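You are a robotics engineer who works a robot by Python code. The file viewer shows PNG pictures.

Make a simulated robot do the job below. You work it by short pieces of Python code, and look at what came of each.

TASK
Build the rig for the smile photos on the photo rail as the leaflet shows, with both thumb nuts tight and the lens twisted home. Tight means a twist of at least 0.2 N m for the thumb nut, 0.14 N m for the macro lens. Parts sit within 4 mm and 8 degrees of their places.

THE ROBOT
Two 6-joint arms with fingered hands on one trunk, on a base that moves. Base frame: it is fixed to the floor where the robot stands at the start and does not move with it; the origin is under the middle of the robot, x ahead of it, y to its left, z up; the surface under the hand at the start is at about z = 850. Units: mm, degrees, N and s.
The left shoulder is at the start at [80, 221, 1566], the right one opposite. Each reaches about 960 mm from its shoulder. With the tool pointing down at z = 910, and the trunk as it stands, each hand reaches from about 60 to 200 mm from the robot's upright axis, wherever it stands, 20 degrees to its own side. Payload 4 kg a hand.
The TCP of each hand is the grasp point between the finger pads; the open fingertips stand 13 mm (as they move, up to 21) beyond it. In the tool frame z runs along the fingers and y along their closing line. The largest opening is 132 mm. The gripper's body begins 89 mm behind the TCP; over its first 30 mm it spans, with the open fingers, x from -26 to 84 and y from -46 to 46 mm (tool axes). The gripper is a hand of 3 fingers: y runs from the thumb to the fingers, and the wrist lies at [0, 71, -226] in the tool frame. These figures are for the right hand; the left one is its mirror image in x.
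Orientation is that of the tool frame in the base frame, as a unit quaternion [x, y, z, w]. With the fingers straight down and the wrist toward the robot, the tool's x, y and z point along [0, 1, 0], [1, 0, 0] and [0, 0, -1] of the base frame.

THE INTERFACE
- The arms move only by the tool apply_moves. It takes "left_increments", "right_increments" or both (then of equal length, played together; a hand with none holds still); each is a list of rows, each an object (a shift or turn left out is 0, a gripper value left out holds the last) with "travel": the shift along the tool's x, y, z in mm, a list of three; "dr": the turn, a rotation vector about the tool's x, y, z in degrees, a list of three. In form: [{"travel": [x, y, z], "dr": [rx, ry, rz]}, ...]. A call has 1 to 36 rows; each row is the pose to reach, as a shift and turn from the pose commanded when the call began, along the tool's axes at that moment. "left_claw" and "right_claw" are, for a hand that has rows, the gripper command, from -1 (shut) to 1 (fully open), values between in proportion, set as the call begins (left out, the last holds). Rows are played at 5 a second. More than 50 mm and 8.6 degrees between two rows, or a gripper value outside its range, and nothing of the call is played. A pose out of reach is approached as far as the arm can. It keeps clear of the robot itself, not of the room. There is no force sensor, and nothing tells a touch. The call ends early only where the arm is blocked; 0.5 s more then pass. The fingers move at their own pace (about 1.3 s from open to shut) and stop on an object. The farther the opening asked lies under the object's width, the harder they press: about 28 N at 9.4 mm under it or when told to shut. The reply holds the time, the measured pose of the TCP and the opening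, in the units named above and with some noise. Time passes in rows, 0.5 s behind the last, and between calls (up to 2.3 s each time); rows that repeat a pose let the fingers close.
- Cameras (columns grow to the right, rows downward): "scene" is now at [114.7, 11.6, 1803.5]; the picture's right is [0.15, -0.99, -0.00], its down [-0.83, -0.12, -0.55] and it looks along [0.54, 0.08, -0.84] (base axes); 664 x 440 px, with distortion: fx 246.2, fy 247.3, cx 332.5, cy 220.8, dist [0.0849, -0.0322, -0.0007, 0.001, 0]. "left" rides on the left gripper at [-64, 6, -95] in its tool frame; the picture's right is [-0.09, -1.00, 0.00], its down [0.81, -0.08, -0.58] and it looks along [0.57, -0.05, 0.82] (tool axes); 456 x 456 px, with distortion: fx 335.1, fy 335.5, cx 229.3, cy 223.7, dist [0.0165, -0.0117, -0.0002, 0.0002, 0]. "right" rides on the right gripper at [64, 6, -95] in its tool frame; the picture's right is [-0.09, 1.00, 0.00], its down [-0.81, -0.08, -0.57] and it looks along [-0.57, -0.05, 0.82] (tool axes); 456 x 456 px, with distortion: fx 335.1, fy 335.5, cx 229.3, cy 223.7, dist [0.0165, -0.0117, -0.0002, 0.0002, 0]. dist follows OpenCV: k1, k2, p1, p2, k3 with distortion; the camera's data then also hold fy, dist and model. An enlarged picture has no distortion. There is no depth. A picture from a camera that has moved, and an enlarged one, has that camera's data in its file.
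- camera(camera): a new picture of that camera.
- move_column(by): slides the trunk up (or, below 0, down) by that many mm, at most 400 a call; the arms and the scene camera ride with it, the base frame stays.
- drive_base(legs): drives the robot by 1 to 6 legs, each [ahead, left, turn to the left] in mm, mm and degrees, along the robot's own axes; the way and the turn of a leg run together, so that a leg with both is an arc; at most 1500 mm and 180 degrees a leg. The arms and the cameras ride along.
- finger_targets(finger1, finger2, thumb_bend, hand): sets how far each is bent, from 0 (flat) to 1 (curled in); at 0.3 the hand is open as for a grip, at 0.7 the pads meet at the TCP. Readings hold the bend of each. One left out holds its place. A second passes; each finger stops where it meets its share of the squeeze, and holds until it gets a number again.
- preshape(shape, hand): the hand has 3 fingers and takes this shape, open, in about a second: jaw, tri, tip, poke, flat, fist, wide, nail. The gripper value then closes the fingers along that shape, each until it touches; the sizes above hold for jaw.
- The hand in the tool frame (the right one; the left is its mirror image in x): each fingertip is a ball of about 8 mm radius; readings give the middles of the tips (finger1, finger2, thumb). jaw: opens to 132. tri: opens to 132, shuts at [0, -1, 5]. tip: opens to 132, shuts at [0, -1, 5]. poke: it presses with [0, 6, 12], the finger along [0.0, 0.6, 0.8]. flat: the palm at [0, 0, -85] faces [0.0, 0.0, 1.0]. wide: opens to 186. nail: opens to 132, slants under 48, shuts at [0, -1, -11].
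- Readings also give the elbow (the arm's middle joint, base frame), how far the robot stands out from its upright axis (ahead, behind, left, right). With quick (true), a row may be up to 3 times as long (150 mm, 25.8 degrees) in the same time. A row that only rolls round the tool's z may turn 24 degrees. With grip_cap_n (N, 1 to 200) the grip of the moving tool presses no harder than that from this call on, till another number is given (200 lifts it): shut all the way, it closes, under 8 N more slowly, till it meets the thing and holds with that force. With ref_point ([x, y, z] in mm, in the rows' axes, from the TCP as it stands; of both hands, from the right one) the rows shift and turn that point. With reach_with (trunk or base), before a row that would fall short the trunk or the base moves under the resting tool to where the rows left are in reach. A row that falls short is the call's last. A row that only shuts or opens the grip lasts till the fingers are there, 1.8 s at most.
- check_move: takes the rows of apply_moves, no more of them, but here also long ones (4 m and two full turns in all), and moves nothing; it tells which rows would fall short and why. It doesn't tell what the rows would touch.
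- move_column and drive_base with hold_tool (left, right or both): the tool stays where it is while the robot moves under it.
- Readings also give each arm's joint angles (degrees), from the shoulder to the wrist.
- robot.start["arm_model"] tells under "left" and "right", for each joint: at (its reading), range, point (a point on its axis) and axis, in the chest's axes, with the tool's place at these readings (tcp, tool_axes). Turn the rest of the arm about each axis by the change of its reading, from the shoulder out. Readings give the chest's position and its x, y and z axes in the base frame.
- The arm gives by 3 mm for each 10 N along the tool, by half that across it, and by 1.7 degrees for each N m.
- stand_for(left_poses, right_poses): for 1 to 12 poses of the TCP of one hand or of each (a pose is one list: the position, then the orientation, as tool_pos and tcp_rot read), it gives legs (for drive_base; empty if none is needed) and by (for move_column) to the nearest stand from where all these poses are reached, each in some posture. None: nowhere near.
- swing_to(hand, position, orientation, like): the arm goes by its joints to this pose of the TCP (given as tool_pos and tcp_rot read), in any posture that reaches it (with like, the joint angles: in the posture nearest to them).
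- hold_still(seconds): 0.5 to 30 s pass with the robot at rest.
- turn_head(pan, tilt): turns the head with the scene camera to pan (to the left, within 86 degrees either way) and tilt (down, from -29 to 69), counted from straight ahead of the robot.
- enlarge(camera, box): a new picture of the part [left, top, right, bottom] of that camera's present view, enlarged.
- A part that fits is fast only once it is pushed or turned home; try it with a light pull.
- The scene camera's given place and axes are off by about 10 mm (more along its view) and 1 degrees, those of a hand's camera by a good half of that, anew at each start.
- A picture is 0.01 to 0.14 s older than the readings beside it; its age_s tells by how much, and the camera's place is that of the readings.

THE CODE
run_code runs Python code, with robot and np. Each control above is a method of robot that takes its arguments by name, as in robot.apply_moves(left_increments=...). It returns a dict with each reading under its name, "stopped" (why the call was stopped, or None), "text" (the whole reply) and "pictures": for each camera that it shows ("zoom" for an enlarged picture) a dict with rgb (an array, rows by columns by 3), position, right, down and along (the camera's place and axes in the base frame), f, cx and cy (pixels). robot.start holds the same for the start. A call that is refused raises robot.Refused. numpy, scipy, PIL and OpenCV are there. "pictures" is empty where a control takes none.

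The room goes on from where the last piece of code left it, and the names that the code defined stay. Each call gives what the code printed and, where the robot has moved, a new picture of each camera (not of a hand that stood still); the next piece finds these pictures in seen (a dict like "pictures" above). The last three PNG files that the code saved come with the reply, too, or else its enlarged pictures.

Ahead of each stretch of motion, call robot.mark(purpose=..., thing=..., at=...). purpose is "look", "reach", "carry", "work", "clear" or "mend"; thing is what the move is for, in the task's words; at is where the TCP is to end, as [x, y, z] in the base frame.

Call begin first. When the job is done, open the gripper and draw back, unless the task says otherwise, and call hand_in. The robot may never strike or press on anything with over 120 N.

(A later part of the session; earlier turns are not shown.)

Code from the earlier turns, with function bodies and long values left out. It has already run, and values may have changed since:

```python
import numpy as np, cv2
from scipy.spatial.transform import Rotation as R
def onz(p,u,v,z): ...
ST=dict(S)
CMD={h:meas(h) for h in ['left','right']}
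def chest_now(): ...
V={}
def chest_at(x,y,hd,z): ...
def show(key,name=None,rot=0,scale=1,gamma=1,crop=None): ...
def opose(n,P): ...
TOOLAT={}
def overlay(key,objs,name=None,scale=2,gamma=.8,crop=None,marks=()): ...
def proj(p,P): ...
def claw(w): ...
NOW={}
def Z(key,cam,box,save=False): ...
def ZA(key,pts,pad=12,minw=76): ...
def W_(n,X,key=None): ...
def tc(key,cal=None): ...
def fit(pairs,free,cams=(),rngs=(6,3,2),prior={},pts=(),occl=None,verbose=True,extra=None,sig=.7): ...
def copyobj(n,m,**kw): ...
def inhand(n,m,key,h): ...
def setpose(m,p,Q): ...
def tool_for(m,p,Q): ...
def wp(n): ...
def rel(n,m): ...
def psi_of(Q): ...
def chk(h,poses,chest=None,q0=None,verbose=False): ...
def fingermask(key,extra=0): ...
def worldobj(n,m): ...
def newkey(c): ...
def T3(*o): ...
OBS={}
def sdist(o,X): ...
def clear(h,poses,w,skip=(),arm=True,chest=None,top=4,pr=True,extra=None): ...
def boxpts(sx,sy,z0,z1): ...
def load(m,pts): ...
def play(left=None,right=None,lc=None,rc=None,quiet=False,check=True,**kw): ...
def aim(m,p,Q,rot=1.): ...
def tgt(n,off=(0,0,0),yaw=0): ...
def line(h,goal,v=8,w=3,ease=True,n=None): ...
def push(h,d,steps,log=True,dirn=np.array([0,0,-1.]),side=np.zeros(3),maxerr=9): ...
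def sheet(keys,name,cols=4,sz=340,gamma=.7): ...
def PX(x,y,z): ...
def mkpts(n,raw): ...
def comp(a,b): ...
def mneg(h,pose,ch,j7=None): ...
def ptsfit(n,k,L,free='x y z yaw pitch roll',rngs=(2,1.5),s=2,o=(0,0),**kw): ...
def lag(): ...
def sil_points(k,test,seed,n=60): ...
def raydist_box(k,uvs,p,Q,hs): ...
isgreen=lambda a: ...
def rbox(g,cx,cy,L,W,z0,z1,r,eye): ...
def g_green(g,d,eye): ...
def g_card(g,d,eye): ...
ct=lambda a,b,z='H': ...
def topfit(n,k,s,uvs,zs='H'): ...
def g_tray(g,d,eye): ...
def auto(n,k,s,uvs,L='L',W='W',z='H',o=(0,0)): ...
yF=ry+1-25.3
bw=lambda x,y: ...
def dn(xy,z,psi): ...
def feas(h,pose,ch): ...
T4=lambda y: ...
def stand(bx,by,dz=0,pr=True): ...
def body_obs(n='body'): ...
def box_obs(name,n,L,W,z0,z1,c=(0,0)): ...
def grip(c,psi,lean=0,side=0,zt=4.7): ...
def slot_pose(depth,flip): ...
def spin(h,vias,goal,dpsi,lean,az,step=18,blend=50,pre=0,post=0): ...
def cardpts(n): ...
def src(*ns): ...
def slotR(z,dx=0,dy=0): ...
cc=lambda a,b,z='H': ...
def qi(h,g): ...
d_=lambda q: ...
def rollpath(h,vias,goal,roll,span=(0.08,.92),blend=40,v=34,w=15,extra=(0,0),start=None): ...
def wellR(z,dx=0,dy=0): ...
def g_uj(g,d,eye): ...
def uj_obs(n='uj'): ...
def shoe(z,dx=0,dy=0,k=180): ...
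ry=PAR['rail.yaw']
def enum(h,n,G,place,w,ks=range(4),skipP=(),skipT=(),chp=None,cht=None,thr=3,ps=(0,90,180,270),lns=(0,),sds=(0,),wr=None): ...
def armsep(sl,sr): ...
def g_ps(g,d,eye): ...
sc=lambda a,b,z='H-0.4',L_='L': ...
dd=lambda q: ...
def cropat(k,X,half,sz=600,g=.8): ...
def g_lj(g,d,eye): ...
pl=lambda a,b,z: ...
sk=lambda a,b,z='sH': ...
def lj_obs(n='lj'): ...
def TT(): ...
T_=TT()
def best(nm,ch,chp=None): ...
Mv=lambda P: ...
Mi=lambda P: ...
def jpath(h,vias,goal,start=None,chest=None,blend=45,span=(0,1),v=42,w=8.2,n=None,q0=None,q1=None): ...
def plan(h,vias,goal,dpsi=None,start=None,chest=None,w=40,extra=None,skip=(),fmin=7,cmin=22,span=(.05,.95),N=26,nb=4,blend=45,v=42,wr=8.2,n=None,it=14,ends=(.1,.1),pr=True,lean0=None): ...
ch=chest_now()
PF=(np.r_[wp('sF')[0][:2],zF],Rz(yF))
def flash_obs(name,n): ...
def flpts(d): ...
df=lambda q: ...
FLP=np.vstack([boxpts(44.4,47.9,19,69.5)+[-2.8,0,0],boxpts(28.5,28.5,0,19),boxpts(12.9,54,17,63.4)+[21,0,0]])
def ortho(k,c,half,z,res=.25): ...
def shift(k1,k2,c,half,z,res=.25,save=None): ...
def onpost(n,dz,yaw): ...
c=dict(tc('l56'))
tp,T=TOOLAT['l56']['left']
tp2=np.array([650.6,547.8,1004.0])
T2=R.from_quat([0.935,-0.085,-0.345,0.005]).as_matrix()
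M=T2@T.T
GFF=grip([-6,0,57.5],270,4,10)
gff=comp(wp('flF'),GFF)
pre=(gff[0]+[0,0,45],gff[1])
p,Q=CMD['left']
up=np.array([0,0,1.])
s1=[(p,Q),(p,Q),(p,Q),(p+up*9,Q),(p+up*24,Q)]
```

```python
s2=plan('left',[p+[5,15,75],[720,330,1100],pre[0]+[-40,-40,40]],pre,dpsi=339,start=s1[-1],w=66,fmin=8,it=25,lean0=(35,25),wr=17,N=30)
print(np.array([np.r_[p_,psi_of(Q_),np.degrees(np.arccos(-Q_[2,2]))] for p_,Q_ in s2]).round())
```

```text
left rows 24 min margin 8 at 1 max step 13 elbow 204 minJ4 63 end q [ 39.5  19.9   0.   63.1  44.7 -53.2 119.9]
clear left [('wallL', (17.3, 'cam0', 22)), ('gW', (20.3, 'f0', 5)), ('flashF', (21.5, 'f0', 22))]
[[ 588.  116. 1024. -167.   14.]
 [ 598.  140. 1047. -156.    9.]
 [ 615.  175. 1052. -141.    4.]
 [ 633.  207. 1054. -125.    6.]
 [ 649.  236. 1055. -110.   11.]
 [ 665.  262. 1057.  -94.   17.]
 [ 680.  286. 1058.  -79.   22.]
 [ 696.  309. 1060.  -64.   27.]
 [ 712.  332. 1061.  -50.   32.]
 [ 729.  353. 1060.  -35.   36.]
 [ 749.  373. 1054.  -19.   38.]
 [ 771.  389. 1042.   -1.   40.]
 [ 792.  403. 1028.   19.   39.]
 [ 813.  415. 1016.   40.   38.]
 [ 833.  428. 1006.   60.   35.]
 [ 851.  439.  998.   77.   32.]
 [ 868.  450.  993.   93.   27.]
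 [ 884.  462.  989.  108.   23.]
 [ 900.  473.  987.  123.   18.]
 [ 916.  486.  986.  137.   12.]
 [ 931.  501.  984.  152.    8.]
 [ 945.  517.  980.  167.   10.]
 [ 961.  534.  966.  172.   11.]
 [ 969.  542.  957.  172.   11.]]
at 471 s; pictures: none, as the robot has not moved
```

```python
s2=plan('left',[p+[5,15,85],[720,330,1110],pre[0]+[-40,-40,40]],pre,dpsi=339,start=s1[-1],w=66,fmin=8,it=25,lean0=(35,25),wr=17,N=30,cmin=34,ends=(.08,.2))
assert chk('left',s1+s2) and clear('left',s2,66)>14
robot.mark(purpose='clear',thing='near flash',at=[float(x) for x in s1[-1][0]])
play(left=s1,lc=claw(66),quiet=True)
kl=newkey('left');ZA(kl,W_('flN',boxpts(54,54,0,70)),pad=14);overlay(kl,['flN'],'b.png',2,.55);V['l57f']=V[kl];TOOLAT['l57f']=TOOLAT[kl]
robot.mark(purpose='reach',thing='far flash',at=[float(x) for x in gff[0]])
n=len(s2);play(left=s2[:n//3],quick=True,quiet=True);play(left=s2[n//3:2*n//3],quick=True,quiet=True);play(left=s2[2*n//3:],quick=True)
kl=newkey('left');ZA(kl,W_('flF',boxpts(54,54,0,70)),pad=10);overlay(kl,['flF'],'a.png',2,.55)
ks=newkey('scene');ZA(ks,W_('flN',boxpts(70,70,-50,70)),pad=8);overlay(ks,['flN','sN'],'c.png',1.5,.6)
```

```text
left rows 24 min margin 8 at 10 max step 13 elbow 203 minJ4 63 end q [ 39.5  19.9   0.   63.1  44.7 -53.2 119.9]
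clear left [('wallL', (17.3, 'cam0', 22)), ('flashF', (21.5, 'f0', 22)), ('flashFh', (28.1, 'f0', 22))]
left rows 29 min margin 8 at 15 max step 13 elbow 203 minJ4 63 end q [ 39.5  19.9   0.   63.1  44.7 -53.2 119.9]
clear left [('wallL', (17.3, 'cam0', 23)), ('flashF', (21.5, 'f0', 23)), ('flashN', (22.0, 'f0', 0)), ('flashFh', (28.1, 'f0', 23))]
left pos [966.5 543.2 957.7] err [-2.3  1.4  0.2] rot err [0.09, 0.07, -0.1] w 66.0 t 480.4
at 480 s; pictures: scene, left, b.png, a.png, c.png
```

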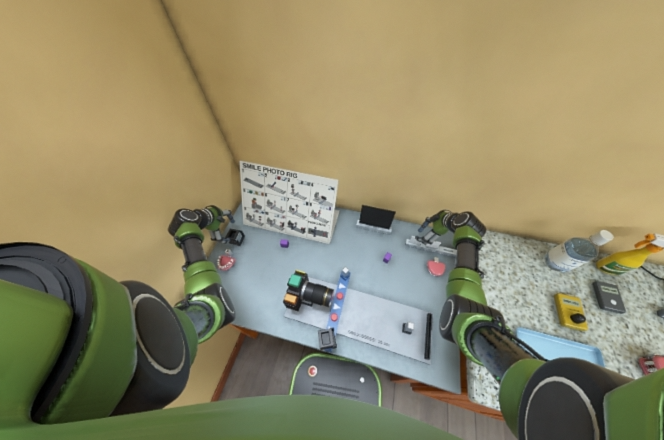

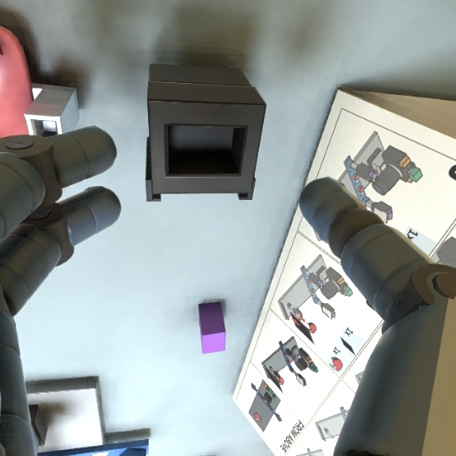

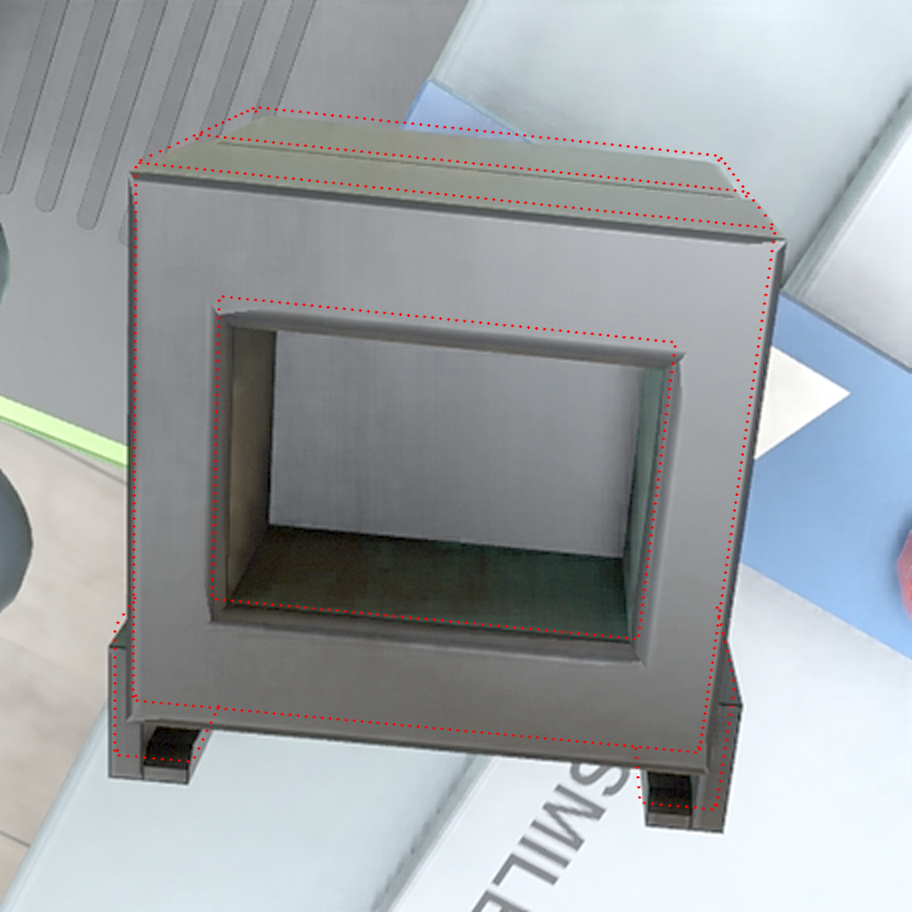

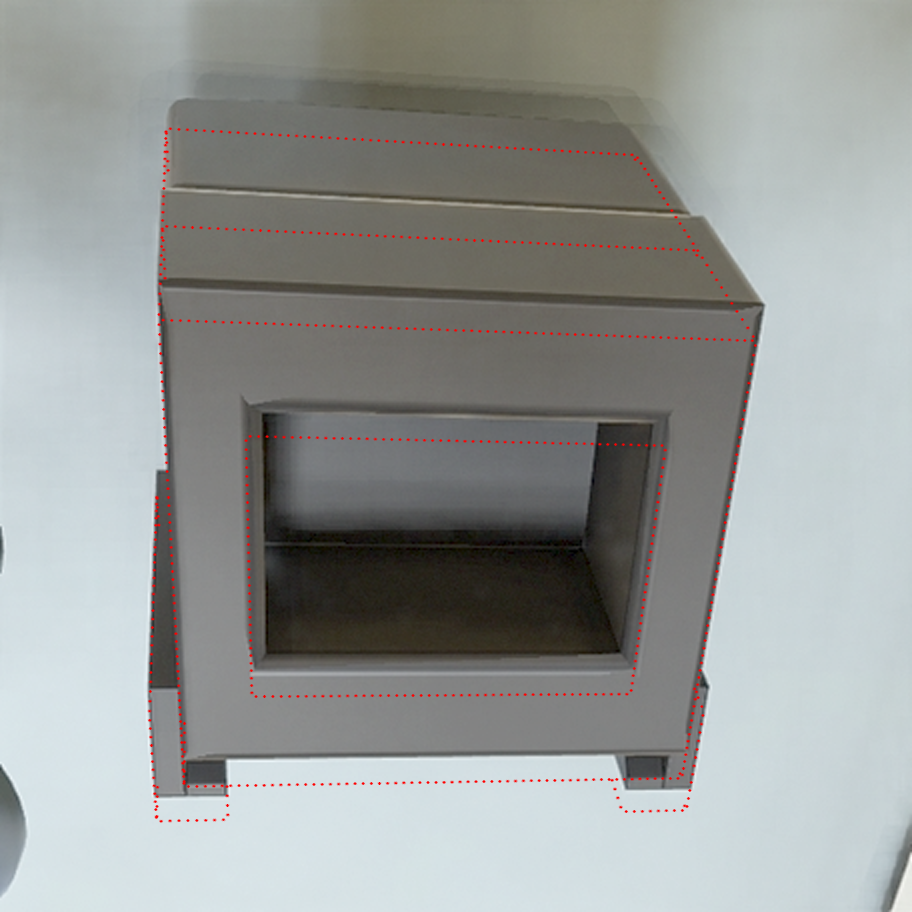

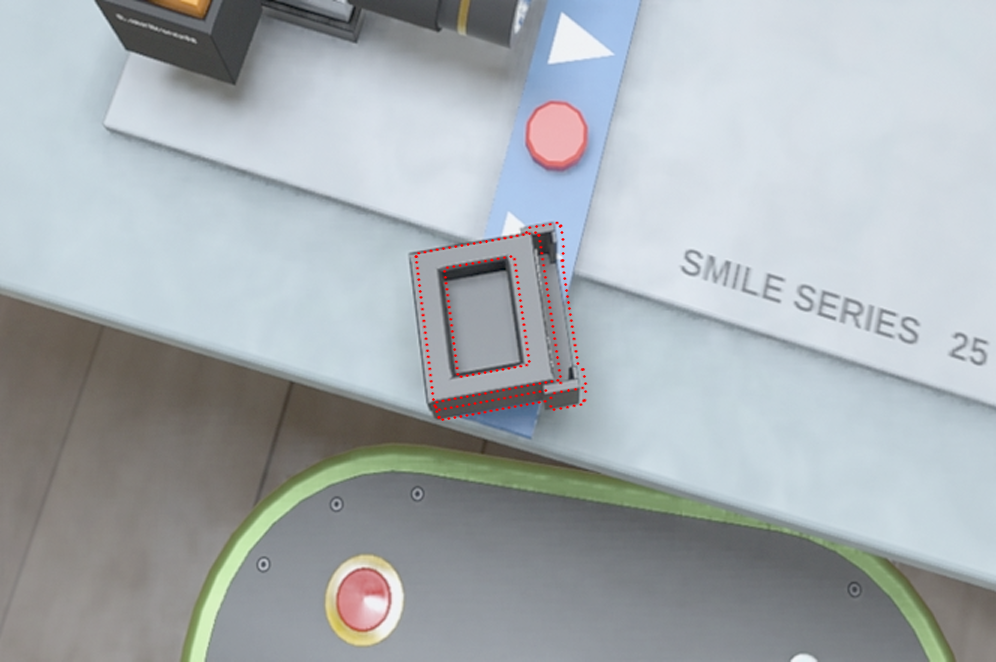

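```python
Lf=flpts(dict(tbm=(158,284),tbp=(765,305),tfm=(184,758),tfp=(688,754),hfm=(155,796),hfp=(691,789),lpm=(227,795),lpp=(624,789),hbm=(149,688),hbp=(709,686)))+[(PX('bx0','-W/2','zs'),160,191),(PX('bx0','W/2','zs'),704,217)]
ptsfit('flF',kl,Lf,free='x y z yaw',rngs=None,prior={'flF.z':1.5},verbose=2)
print((proj(tc(kl),W_('flF',[l[0](df) for l in Lf]))*2+.5-np.array([l[1:] for l in Lf])).T)
Z('l58','left',[0,0,456,456]);Z('l58p','left',[170,285,256,371]);print(T3(('l58',1,(26,113)),('l46j',2,(358,877))) if False else '',proj(tc('l58'),W_('lj',[[48.2,8.3,46.6],[48.2,-8.3,46.6]])))
flash_obs('flashF','flF');gff=comp(wp('flF'),GFF)
sl=line('left',(gff[0]+[1.5,-.5,0],gff[1]),v=15);chk('left',sl);clear('left',sl,66)
overlay('l58',['flF','lj','purL'],'a.png',2,.7)
```

```text
flF.x=969.26(0.08)  flF.y=538.26(0.19)  flF.z=850.45(0.33)  flF.yaw=-98.06(0.14)
[[ 0.4 -2.1 -0.5 -1.9  0.5 -0.   0.6  2.2 -0.6 -0.1  2.  -0.3]
 [-3.7 -0.2  1.  -1.5  1.3 -0.9  1.   0.2  1.6  0.7 -0.1  1.3]]
 [[ 62.4 119.4]
 [ 67.4 152.9]]
left rows 5 min margin 49 at 4 max step 4 elbow 404 minJ4 51 end q [ 39.5  22.9   0.   50.9  50.5 -47.  110.9]
clear left [('flashFh', (6.5, 'f0', 3)), ('flashF', (6.8, 'f0', 4)), ('ljaw7', (9.6, 'f1', 4)), ('wallL', (14.6, 'cam0', 4))]
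at 480 s; pictures: a.png
```

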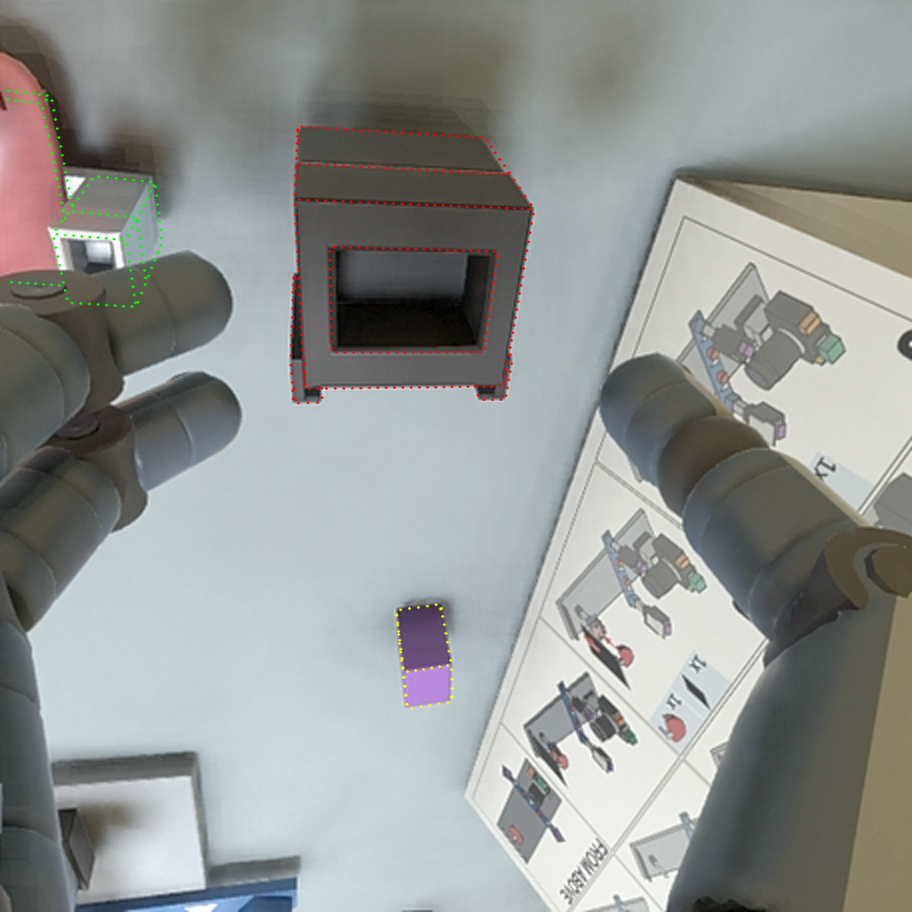

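```python
X=onz(tc('l58'),339,89,850.3);print(X,sdist(OBS['leaflet'],X[None]+[0,0,2]));X2=onz(tc('l58'),233,397,850.3);print(X2,sdist(OBS['leaflet'],X2[None]+[0,0,2]))
clear('left',sl,66,skip=('flash','ljaw','wall','table'),top=2)
assert X[0]>1035
play(left=sl,quiet=True);print(NOW['left'][0]-gff[0])
play(left=[CMD['left']],lc=claw(47.7-14));print(ST['left_fingertips'])
kl=newkey('left');ZA(kl,W_('flF',boxpts(54,54,0,70)),pad=14);overlay(kl,['flF'],'a.png',2,.55)
```

```text
[1062.2  536.4  850.3] [3.6]
[981.4 115.  850.3] [10.8]
clear left [('leaflet', (46.3, 't0', 4)), ('tray', (161.9, 'f2', 4))]
[ 0.3 -0.1  0.3]
left pos [969.8 544.1 912.4] err [-1.1 -0.  -0.2] rot err [0.11, 0.13, -0.0] w 45.2 t 483.0
[[-12.1, 30.8, 5.0], [12.0, 31.3, 4.9], [-0.4, -28.2, 2.8]]
at 483 s; pictures: scene, left, a.png
```

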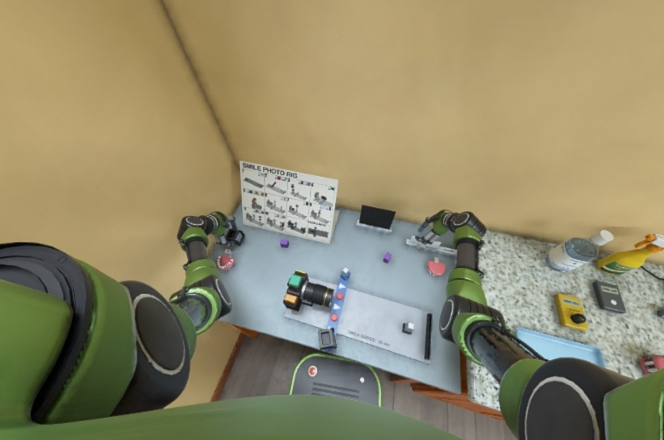

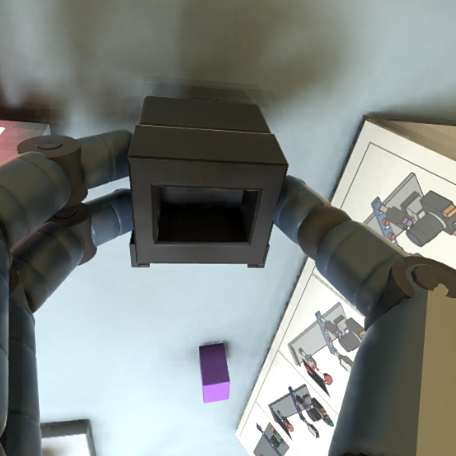

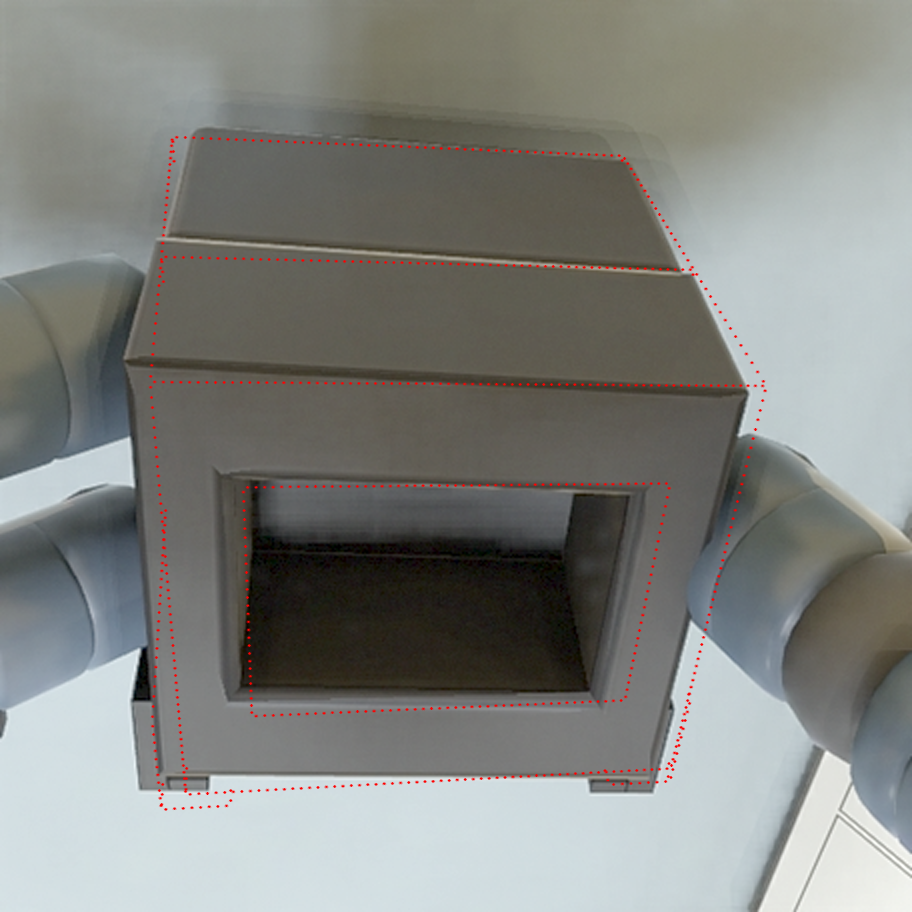

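```python
inhand('flF','fH',kl,'left')
def lowb(s): return PX('bx0+0.5','%d*(W/2-0.9)'%s,'z0+0.3')
Lf=flpts(dict(tbm=(124,360),tbp=(749,391),tfm=(161,773),tfp=(652,776),hfm=(140,789),hfp=(653,793),lpm=(208,790),lpp=(589,792),hbm=(132,701)))+[(PX('bx0','-W/2','zs'),157,239),(PX('bx0','W/2','zs'),693,275),(lowb(-1),194,127),(lowb(1),622,157)]
ptsfit('fH',kl,Lf,rngs=None,verbose=2);print(rel('fH','flF'))
print((proj(tc(kl),W_('fH',[l[0](df) for l in Lf]))*2+.5-np.array([l[1:] for l in Lf])).T)
OBS.pop('flashF',None);OBS.pop('flashFh',None);ldl=load('fH',FLP)
worldobj('pF','pFw')
g2=tool_for('fH',*onpost('pFw',5,yF));g3=tool_for('fH',*onpost('pFw',-19,yF));print(qi('left',g2),qi('left',g3))
for dx in (0,-20,20):
    g1=tool_for('fH',*comp(onpost('pFw',22,yF),(np.array([dx,0,0.]),np.eye(3))));print(dx,qi('left',g1))
```

```text
fH.x=0.68(0.30)  fH.y=8.35(0.27)  fH.z=61.59(0.25)  fH.yaw=0.85(0.19)  fH.pitch=-4.22(0.26)  fH.roll=173.47(0.29)
(array([-1. ,  1.9,  0. ]), array([-0.8,  0.5,  3.4]))
[[ 1.2  0.3 -1.4 -2.5 -0.7 -0.   0.5  1.9 -1.4 -2.1 -0.3 -1.2  6.2]
 [ 0.2  0.2  1.  -1.6  1.2 -3.4  0.1 -2.3  1.4 -0.1 -1.6  0.6  4.4]]
([-23.0, -5.0, 0.0, 104.0, 12.0, -53.0, 169.0], 2.6) ([-23.0, -5.0, 0.0, 100.0, 13.0, -49.0, 168.0], 3.7)
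0 ([-23.0, -5.0, 0.0, 106.0, 12.0, -56.0, 170.0], 1.9)
-20 ([-20.0, -4.0, 0.0, 106.0, 14.0, -56.0, 166.0], 5.6)
20 ([-26.0, -5.0, 0.0, 107.0, 9.0, -55.0, 174.0], -1.9)
at 483 s; pictures: none, as the robot has not moved
```

```python
BX,BY,HD=ST['robot x, y, heading'];cp=chest_now()[0]
for nm,(dx,dy,dh,dz) in dict(now=(0,0,0,0),fwd=(40,0,0,0),back=(-40,0,0,0),left=(0,40,0,0),right=(0,-30,0,0),tl=(0,0,8,0),tr=(0,0,-8,0),down=(0,0,0,-60)).items():
    c_=chest_at(cp[0]+dx,cp[1]+dy,HD+dh,cp[2]+dz);print(nm,mneg('left',g2,c_).round(),round(feas('left',g2,c_),1))
```

```text
now [-23.  -6.   0. 104.  12. -53. 170.] 2.0
fwd [-27. -11.   0. 109.   9. -52. 174.] -2.1
back [-20.  -0.   0.  98.  14. -53. 167.] 5.5
left [-29.  -2.   0. 101.   7. -52. 177.] -4.8
right [-19.  -8.   0. 106.  16. -54. 165.] 7.5
tl [-30.  -1.   0.  99.  12. -53. 169.] 3.0
tr [-15. -11.   0. 109.  12. -53. 170.] 2.0
down [-23.  -4.   0. 113.  11. -63. 172.] -0.3
at 483 s; pictures: none, as the robot has not moved
```

```python
g1=tool_for('fH',*comp(onpost('pFw',22,yF+1),(np.array([-6,0,0.]),np.eye(3))));q0=CMD['left'][0]
sl=plan('left',[q0+[-3,-5,50],[910,300,1020],g1[0]+[25,45,15]],g1,w=44,extra=ldl,fmin=7,cmin=30,v=40)
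print(np.array([np.r_[p_,psi_of(Q_),np.degrees(np.arccos(-Q_[2,2]))] for p_,Q_ in sl]).round());print(armsep(sl,[CMD['right']]*len(sl))[-4:])
```

```text
left rows 16 min margin 1 at 15 max step 8 elbow 250 minJ4 57 end q [-22.6  -5.1   0.  106.7  11.1 -55.8 170.9]
clear left [('postF', (22.0, 'load', 14)), ('purL', (28.2, 'load', 4)), ('table', (34.5, 'load', 1))]
[[ 970.  542.  931.  172.   11.]
 [ 965.  518.  948.  170.   10.]
 [ 958.  481.  947.  168.   10.]
 [ 950.  445.  951.  166.   10.]
 [ 942.  410.  959.  164.    9.]
 [ 934.  375.  969.  162.    9.]
 [ 925.  340.  978.  160.    9.]
 [ 916.  305.  987.  158.    8.]
 [ 907.  269.  992.  156.    8.]
 [ 896.  234.  997.  154.    8.]
 [ 885.  199. 1002.  152.    8.]
 [ 874.  164. 1010.  150.    8.]
 [ 865.  130. 1021.  148.    8.]
 [ 854.   95. 1031.  146.    8.]
 [ 842.   71. 1027.  145.    8.]
 [ 836.   60. 1023.  145.    8.]]
[326, 291, 266, 255]
at 483 s; pictures: none, as the robot has not moved
```

```python
g1=tool_for('fH',*comp(onpost('pFw',22,yF-1.5),(np.array([-6,0,0.]),np.eye(3))))
sl=plan('left',[q0+[-3,-5,50],[910,300,1020],g1[0]+[25,45,15]],g1,w=44,extra=ldl,fmin=7,cmin=32,v=40)
robot.mark(purpose='carry',thing='far flash',at=[float(x) for x in g3[0]])
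play(left=sl)
kl=newkey('left');ZA(kl,np.vstack([W_('fH',FLP),W_('sF',boxpts(30,30,0,20))]),pad=6);overlay(kl,['fH','pFw','sF'],'a.png',2,.55)
kl2=newkey('left');ZA(kl2,np.vstack([W_('sF',boxpts(30,30,0,24)),W_('pF',boxpts(20,20,0,67))]),pad=10);show(kl2,'b.png',0,2,.65)
```

```text
left rows 16 min margin 5 at 15 max step 9 elbow 250 minJ4 57 end q [-21.9  -4.8   0.  106.4  13.7 -56.4 167.3]
clear left [('postF', (22.0, 'load', 14)), ('purL', (30.3, 'load', 4)), ('table', (37.8, 'load', 0))]
left pos [ 835.4   59.4 1022.2] err [-1.2 -0.6 -0.7] rot err [-0.05, -0.09, 0.06] w 44.2 t 487.4
at 487 s; pictures: scene, left, a.png, b.png
```

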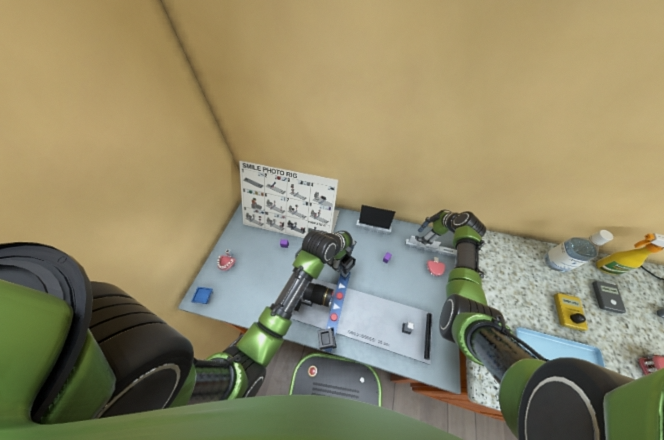

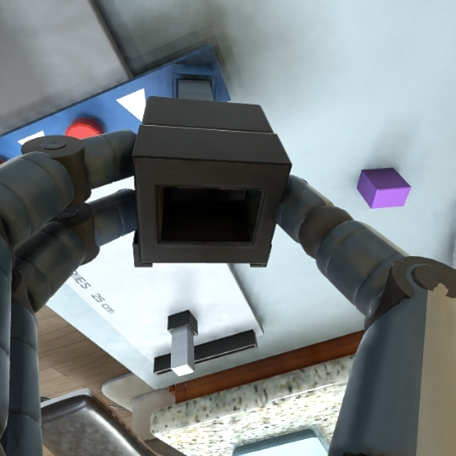

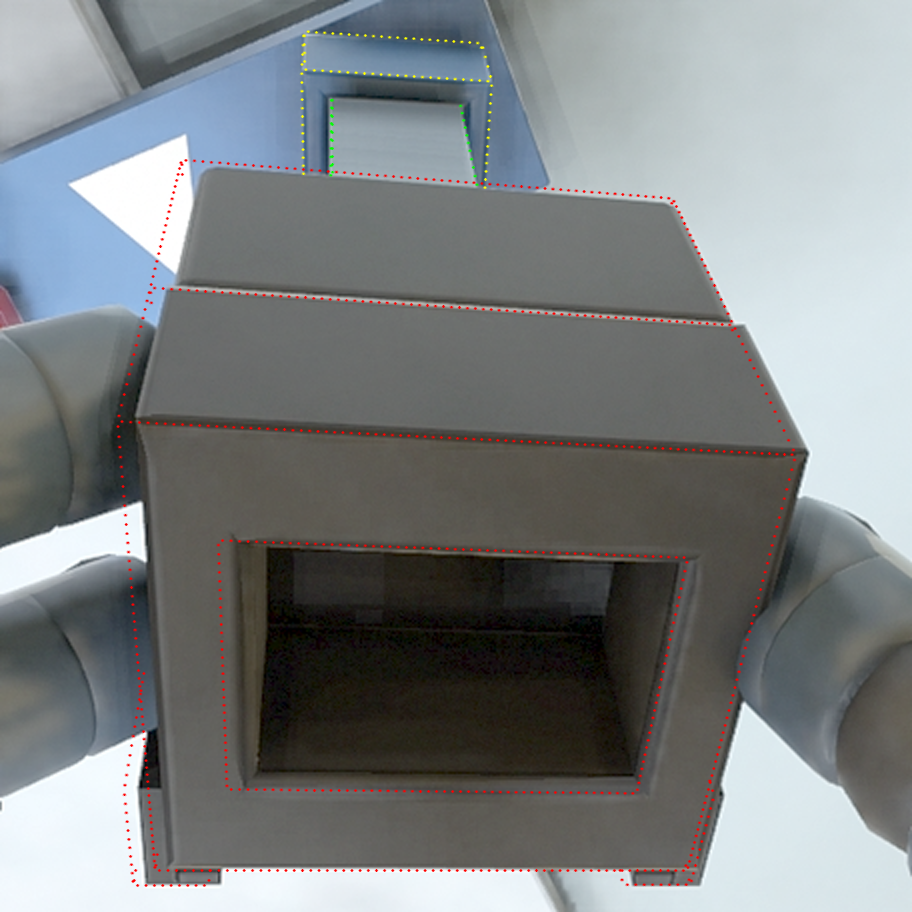

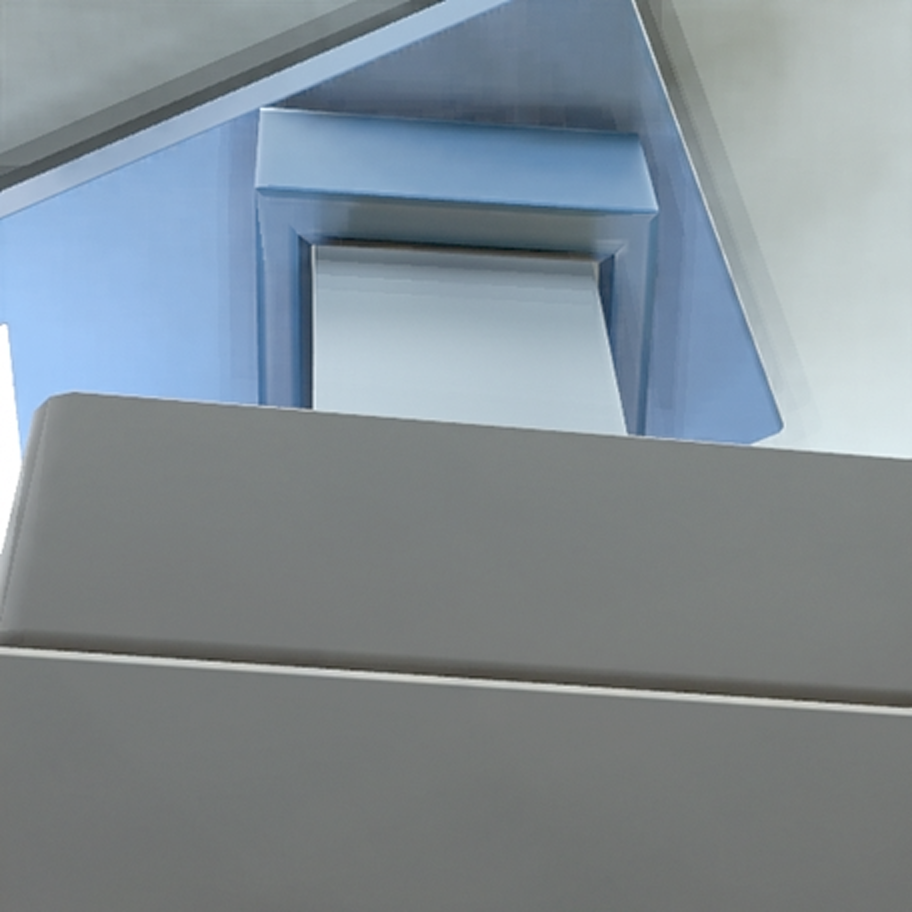

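```python
Lf=flpts(dict(tbm=(136,418),tbp=(809,453),tfm=(170,867),tfp=(698,870),hfm=(146,883),hfp=(700,886),lpm=(220,883),lpp=(632,885),hbm=(139,787)))+[(PX('bx0','-W/2','zs'),169,288),(PX('bx0','W/2','zs'),745,326),(lowb(-1),207,167),(lowb(1),675,203)]
ptsfit('fH',kl,Lf,rngs=None,verbose=2)
Ls=auto('sF',kl2,2,[(255,188),(657,213)],L='L',W='L',z=19.8)+auto('sF',kl2,2,[(260,108),(639,134)],L='L',W='L',z=0)
ptsfit('sF',kl2,Ls,free='x y z yaw',rngs=None,prior={'sF.z':1.2,'sF.yaw':.3},verbose=2)
worldobj('pF','pFw');print(rel('fH','pFw'));overlay(kl2,['fH','pFw','sF'],'b.png',2,.65)
g=aim('fH',*onpost('pFw',4,yF-.7),rot=.85);print(qi('left',g),g[0]-CMD['left'][0])
```

```text
fH.x=0.82(0.28)  fH.y=6.93(0.25)  fH.z=61.96(0.24)  fH.yaw=0.91(0.18)  fH.pitch=-4.17(0.24)  fH.roll=173.71(0.27)
sF.x=828.12(0.18)  sF.y=51.07(0.26)  sF.z=871.54(0.99)  sF.yaw=-36.84(0.24)
(array([ 1. ,  5.5, 88.6]), array([-91.5,  -0. ,   0.3]))
([-23.0, -5.0, 0.0, 103.0, 13.0, -54.0, 168.0], 3.9) [ -3.7  -3.7 -17.3]
at 487 s; pictures: b.png
```

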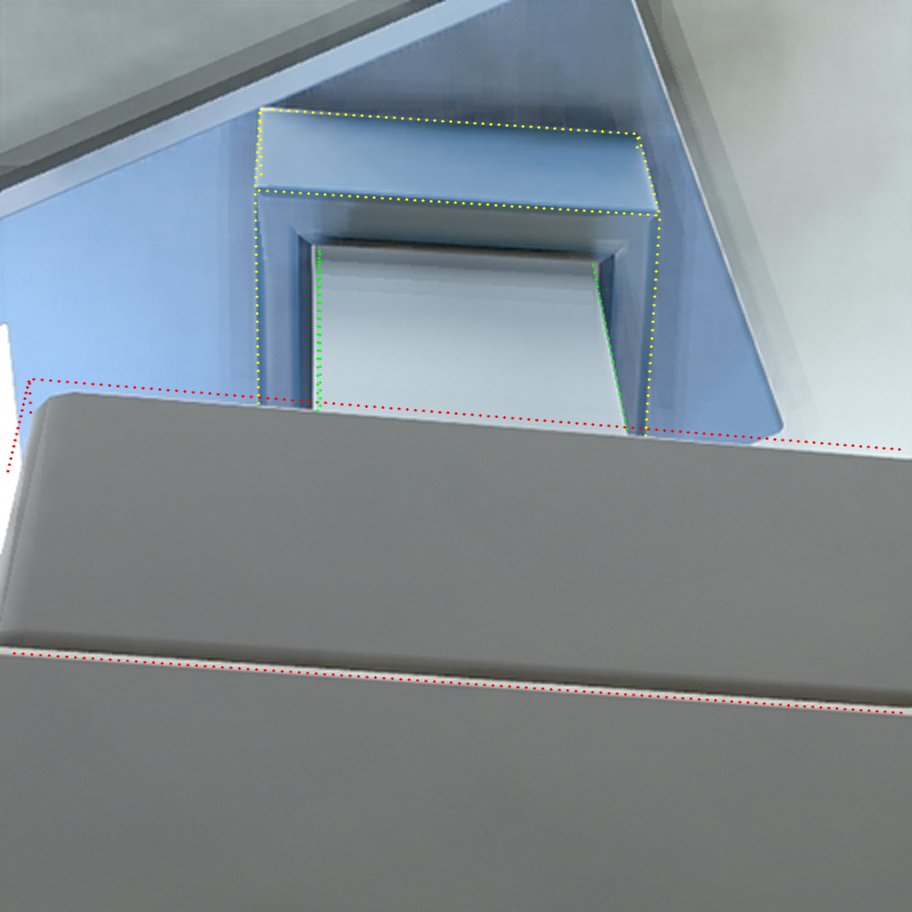

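```python
import inspect
print(CMD['left'], CMD['right'])
print(yF, ry)
print(g)
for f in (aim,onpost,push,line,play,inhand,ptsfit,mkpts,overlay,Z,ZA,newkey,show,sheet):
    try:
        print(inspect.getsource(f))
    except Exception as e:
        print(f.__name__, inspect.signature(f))
```

```text
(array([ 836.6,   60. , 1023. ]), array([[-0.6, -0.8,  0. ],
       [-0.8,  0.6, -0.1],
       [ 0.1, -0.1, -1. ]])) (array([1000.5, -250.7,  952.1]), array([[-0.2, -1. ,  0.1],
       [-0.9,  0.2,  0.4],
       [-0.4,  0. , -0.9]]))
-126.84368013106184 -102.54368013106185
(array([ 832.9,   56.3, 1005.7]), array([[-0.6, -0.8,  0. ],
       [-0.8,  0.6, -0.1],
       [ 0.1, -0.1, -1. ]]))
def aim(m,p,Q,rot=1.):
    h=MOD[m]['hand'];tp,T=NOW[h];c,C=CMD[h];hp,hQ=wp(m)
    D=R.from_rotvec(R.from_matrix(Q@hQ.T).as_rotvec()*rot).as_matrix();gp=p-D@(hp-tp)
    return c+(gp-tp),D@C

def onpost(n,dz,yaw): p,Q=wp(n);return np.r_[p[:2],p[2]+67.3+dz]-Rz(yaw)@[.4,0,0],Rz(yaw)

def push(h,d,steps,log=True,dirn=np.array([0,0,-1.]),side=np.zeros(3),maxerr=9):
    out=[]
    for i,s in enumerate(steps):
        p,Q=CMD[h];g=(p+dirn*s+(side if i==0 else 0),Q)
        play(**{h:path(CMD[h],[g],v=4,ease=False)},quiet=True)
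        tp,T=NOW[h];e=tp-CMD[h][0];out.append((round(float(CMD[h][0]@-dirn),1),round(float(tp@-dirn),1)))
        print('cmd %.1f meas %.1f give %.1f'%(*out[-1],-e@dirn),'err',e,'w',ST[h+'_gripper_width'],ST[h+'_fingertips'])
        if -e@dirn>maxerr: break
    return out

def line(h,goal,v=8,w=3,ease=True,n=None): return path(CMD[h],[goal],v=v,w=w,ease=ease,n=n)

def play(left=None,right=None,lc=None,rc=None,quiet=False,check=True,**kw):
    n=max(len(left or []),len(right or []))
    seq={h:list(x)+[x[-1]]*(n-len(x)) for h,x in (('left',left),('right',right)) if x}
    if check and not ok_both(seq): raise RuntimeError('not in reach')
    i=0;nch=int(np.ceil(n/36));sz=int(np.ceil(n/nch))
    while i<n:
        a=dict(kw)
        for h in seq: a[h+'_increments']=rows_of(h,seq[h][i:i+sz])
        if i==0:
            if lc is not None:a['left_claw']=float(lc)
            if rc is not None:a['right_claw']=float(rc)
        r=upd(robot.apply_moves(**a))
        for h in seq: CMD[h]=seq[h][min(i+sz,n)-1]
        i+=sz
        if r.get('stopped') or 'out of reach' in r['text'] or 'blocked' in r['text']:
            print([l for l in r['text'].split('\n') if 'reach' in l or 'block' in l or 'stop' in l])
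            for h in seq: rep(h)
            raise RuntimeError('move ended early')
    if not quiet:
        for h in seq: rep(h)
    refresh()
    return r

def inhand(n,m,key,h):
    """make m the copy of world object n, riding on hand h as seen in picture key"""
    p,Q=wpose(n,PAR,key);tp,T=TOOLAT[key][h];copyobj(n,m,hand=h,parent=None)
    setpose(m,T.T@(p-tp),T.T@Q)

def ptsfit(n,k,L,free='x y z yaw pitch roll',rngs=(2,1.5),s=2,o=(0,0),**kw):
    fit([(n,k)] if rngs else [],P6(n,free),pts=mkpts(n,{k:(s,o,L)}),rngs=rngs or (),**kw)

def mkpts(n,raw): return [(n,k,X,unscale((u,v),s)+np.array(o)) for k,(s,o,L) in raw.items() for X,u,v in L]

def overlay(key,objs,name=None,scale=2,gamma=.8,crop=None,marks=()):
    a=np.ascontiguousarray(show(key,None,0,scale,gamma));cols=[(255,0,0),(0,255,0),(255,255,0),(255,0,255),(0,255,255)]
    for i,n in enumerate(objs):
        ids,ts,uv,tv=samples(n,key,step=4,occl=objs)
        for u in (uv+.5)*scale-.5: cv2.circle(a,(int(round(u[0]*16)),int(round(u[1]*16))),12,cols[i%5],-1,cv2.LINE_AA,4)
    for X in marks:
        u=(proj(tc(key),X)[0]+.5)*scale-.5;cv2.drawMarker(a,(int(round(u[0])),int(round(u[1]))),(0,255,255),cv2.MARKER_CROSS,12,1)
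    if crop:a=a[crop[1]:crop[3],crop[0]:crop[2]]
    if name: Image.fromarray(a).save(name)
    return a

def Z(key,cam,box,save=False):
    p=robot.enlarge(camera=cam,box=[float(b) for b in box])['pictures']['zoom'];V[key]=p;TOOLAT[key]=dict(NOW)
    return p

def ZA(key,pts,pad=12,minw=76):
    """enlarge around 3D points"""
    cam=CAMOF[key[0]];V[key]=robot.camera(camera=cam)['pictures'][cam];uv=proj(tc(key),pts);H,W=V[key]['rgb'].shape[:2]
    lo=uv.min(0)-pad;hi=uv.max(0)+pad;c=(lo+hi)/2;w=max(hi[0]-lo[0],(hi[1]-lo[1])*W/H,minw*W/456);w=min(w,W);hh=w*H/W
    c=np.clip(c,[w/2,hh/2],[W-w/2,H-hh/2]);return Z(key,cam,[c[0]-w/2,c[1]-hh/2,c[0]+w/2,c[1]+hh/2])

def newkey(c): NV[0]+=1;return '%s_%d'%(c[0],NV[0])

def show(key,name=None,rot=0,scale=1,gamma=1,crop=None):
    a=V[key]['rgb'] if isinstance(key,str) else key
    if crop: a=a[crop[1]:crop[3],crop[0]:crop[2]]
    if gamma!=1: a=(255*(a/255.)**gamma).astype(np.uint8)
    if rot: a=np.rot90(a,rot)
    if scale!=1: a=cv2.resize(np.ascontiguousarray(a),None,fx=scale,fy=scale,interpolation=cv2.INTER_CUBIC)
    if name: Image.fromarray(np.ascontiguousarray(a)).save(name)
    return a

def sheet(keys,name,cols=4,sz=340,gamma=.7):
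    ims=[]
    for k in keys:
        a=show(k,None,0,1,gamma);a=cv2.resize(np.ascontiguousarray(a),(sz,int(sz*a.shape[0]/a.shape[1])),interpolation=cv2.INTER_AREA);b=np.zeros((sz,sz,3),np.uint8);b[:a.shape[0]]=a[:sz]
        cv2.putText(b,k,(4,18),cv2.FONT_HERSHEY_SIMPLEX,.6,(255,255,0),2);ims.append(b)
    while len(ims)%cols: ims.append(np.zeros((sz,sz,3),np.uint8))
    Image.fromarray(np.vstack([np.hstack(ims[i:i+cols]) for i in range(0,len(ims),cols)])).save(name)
at 487 s; pictures: none, as the robot has not moved
```

```python
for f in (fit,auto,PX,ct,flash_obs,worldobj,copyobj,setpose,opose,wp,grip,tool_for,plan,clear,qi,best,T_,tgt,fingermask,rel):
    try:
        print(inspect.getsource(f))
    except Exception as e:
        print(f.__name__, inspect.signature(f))
V['l60']=robot.camera(camera='left')['pictures']['left'];TOOLAT['l60']=dict(NOW)
V['s60']=robot.camera(camera='scene')['pictures']['scene'];TOOLAT['s60']=dict(NOW)
overlay('l60',['fH','pFw','sF'],'a.png')
show('s60','b.png',scale=2)
```

```text
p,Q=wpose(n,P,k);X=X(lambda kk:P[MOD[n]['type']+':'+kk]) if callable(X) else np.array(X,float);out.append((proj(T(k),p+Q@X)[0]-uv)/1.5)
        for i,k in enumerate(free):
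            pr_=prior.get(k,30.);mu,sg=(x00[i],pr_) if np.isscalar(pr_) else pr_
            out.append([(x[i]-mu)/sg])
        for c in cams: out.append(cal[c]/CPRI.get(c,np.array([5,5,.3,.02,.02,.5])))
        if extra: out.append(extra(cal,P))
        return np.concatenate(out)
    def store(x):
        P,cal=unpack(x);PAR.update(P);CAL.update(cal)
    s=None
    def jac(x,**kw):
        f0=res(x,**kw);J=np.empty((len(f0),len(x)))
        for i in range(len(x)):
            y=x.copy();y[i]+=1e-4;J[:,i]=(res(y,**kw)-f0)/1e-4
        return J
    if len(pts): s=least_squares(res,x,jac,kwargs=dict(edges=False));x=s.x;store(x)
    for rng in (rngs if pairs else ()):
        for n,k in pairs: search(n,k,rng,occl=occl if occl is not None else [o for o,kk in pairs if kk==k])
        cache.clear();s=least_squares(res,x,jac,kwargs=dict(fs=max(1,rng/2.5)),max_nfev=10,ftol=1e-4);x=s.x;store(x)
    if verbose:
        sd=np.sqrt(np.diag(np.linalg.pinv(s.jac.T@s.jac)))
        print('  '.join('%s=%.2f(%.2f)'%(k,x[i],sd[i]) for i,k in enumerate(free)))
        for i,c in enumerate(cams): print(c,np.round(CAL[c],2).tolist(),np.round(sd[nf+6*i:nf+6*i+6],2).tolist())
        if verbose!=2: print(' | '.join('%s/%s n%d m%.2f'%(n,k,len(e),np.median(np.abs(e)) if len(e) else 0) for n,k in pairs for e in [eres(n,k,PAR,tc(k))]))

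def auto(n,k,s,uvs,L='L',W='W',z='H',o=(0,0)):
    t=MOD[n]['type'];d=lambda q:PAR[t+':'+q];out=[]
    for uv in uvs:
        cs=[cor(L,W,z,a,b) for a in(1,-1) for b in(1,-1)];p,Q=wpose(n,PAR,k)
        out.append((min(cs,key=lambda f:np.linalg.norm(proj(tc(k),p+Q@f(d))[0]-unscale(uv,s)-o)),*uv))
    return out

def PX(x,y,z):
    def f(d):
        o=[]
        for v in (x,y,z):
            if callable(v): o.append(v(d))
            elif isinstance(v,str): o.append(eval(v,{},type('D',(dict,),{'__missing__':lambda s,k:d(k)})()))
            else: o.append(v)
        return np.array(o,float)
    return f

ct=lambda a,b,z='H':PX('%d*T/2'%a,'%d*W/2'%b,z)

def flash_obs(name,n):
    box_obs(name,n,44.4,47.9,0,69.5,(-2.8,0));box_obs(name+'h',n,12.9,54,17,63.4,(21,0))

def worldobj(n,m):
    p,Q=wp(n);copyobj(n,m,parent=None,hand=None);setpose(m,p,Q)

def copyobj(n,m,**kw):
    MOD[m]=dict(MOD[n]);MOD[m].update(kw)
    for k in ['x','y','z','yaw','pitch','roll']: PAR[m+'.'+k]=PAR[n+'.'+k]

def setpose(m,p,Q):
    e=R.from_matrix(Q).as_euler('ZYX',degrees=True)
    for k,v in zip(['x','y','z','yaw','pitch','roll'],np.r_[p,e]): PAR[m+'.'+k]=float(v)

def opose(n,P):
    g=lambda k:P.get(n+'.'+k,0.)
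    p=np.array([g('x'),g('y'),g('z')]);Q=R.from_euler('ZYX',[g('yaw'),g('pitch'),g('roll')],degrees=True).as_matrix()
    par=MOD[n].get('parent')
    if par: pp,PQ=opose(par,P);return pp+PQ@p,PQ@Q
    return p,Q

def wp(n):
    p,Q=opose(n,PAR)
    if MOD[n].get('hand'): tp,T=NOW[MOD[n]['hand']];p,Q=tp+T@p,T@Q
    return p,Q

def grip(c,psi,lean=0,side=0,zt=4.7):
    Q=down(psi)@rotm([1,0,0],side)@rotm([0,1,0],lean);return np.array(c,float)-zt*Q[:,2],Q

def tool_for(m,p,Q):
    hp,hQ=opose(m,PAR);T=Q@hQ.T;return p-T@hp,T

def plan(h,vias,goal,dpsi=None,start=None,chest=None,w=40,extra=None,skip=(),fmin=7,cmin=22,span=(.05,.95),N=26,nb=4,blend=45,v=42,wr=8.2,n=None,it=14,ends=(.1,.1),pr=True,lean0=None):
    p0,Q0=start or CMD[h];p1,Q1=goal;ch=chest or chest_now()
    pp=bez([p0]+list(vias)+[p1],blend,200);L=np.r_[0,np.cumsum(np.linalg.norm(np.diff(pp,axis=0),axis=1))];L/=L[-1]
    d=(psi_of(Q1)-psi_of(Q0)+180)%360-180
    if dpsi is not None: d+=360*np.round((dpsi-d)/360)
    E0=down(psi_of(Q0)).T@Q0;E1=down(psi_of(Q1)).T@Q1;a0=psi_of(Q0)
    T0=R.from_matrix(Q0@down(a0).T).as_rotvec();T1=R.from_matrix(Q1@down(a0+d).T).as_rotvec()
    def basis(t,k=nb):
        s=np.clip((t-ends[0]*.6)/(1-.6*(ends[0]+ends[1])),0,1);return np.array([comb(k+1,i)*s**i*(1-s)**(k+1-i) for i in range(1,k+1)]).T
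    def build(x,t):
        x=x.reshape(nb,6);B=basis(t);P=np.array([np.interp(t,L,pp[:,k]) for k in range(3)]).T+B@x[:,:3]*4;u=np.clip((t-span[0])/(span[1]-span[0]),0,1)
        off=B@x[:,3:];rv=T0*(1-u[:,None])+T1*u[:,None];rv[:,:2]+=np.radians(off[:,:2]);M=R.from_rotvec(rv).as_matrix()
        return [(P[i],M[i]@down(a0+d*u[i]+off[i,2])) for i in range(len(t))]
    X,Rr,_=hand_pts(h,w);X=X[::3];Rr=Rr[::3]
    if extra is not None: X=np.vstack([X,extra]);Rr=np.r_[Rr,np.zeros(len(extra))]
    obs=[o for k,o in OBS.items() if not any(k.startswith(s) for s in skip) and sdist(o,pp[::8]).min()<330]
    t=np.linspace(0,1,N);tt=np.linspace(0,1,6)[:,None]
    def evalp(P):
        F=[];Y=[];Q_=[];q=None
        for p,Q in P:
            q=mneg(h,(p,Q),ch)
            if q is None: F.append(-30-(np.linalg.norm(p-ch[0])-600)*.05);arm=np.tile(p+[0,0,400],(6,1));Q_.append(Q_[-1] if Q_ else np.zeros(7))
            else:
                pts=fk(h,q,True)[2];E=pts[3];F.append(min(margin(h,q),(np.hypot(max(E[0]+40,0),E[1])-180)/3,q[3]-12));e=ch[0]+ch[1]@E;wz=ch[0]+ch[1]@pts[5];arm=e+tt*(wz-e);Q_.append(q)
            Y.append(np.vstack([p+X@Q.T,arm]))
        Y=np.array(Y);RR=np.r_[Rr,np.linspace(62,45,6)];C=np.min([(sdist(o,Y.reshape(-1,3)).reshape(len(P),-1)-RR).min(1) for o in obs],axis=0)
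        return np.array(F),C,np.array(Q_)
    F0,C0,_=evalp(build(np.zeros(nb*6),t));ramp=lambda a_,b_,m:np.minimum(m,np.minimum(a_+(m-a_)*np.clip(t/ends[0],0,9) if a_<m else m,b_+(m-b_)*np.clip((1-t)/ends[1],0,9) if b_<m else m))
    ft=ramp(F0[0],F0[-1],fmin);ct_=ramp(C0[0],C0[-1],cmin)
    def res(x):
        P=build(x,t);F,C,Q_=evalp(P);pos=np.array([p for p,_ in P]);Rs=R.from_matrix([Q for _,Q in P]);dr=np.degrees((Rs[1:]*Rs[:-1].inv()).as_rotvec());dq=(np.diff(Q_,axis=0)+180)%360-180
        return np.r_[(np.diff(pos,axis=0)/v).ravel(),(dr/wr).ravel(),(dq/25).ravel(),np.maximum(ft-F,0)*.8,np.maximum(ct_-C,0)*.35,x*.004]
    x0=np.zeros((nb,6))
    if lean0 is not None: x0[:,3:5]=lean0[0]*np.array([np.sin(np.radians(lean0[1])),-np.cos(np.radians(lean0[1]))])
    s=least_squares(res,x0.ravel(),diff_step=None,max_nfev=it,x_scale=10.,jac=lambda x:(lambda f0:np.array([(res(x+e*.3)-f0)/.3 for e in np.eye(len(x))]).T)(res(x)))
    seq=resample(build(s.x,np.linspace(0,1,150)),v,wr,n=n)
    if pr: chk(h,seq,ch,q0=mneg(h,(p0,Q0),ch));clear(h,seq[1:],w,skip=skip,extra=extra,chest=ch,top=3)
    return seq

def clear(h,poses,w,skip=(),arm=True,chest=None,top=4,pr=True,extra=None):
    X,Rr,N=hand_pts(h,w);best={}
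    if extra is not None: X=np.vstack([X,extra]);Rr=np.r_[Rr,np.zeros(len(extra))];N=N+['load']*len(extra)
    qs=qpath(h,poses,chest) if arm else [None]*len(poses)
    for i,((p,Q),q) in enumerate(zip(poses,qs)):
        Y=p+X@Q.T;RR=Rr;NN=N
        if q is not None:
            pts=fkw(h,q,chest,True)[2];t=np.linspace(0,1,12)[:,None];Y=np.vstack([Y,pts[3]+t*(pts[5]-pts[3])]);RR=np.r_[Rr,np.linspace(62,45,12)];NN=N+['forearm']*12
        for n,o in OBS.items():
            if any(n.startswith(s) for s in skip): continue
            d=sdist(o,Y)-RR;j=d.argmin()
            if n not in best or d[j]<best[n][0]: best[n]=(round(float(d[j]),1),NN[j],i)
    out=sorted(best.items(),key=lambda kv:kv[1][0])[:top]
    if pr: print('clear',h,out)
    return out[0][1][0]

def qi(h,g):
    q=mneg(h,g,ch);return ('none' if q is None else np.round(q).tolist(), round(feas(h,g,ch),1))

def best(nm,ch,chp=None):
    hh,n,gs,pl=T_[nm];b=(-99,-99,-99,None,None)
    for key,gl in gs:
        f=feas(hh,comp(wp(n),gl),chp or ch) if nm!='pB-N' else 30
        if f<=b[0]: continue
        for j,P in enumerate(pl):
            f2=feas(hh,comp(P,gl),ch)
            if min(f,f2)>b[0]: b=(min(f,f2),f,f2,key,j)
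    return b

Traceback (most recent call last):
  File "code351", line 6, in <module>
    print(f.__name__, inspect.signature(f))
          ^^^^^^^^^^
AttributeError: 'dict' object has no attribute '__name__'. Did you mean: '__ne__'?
at 487 s; pictures: none, as the robot has not moved
```

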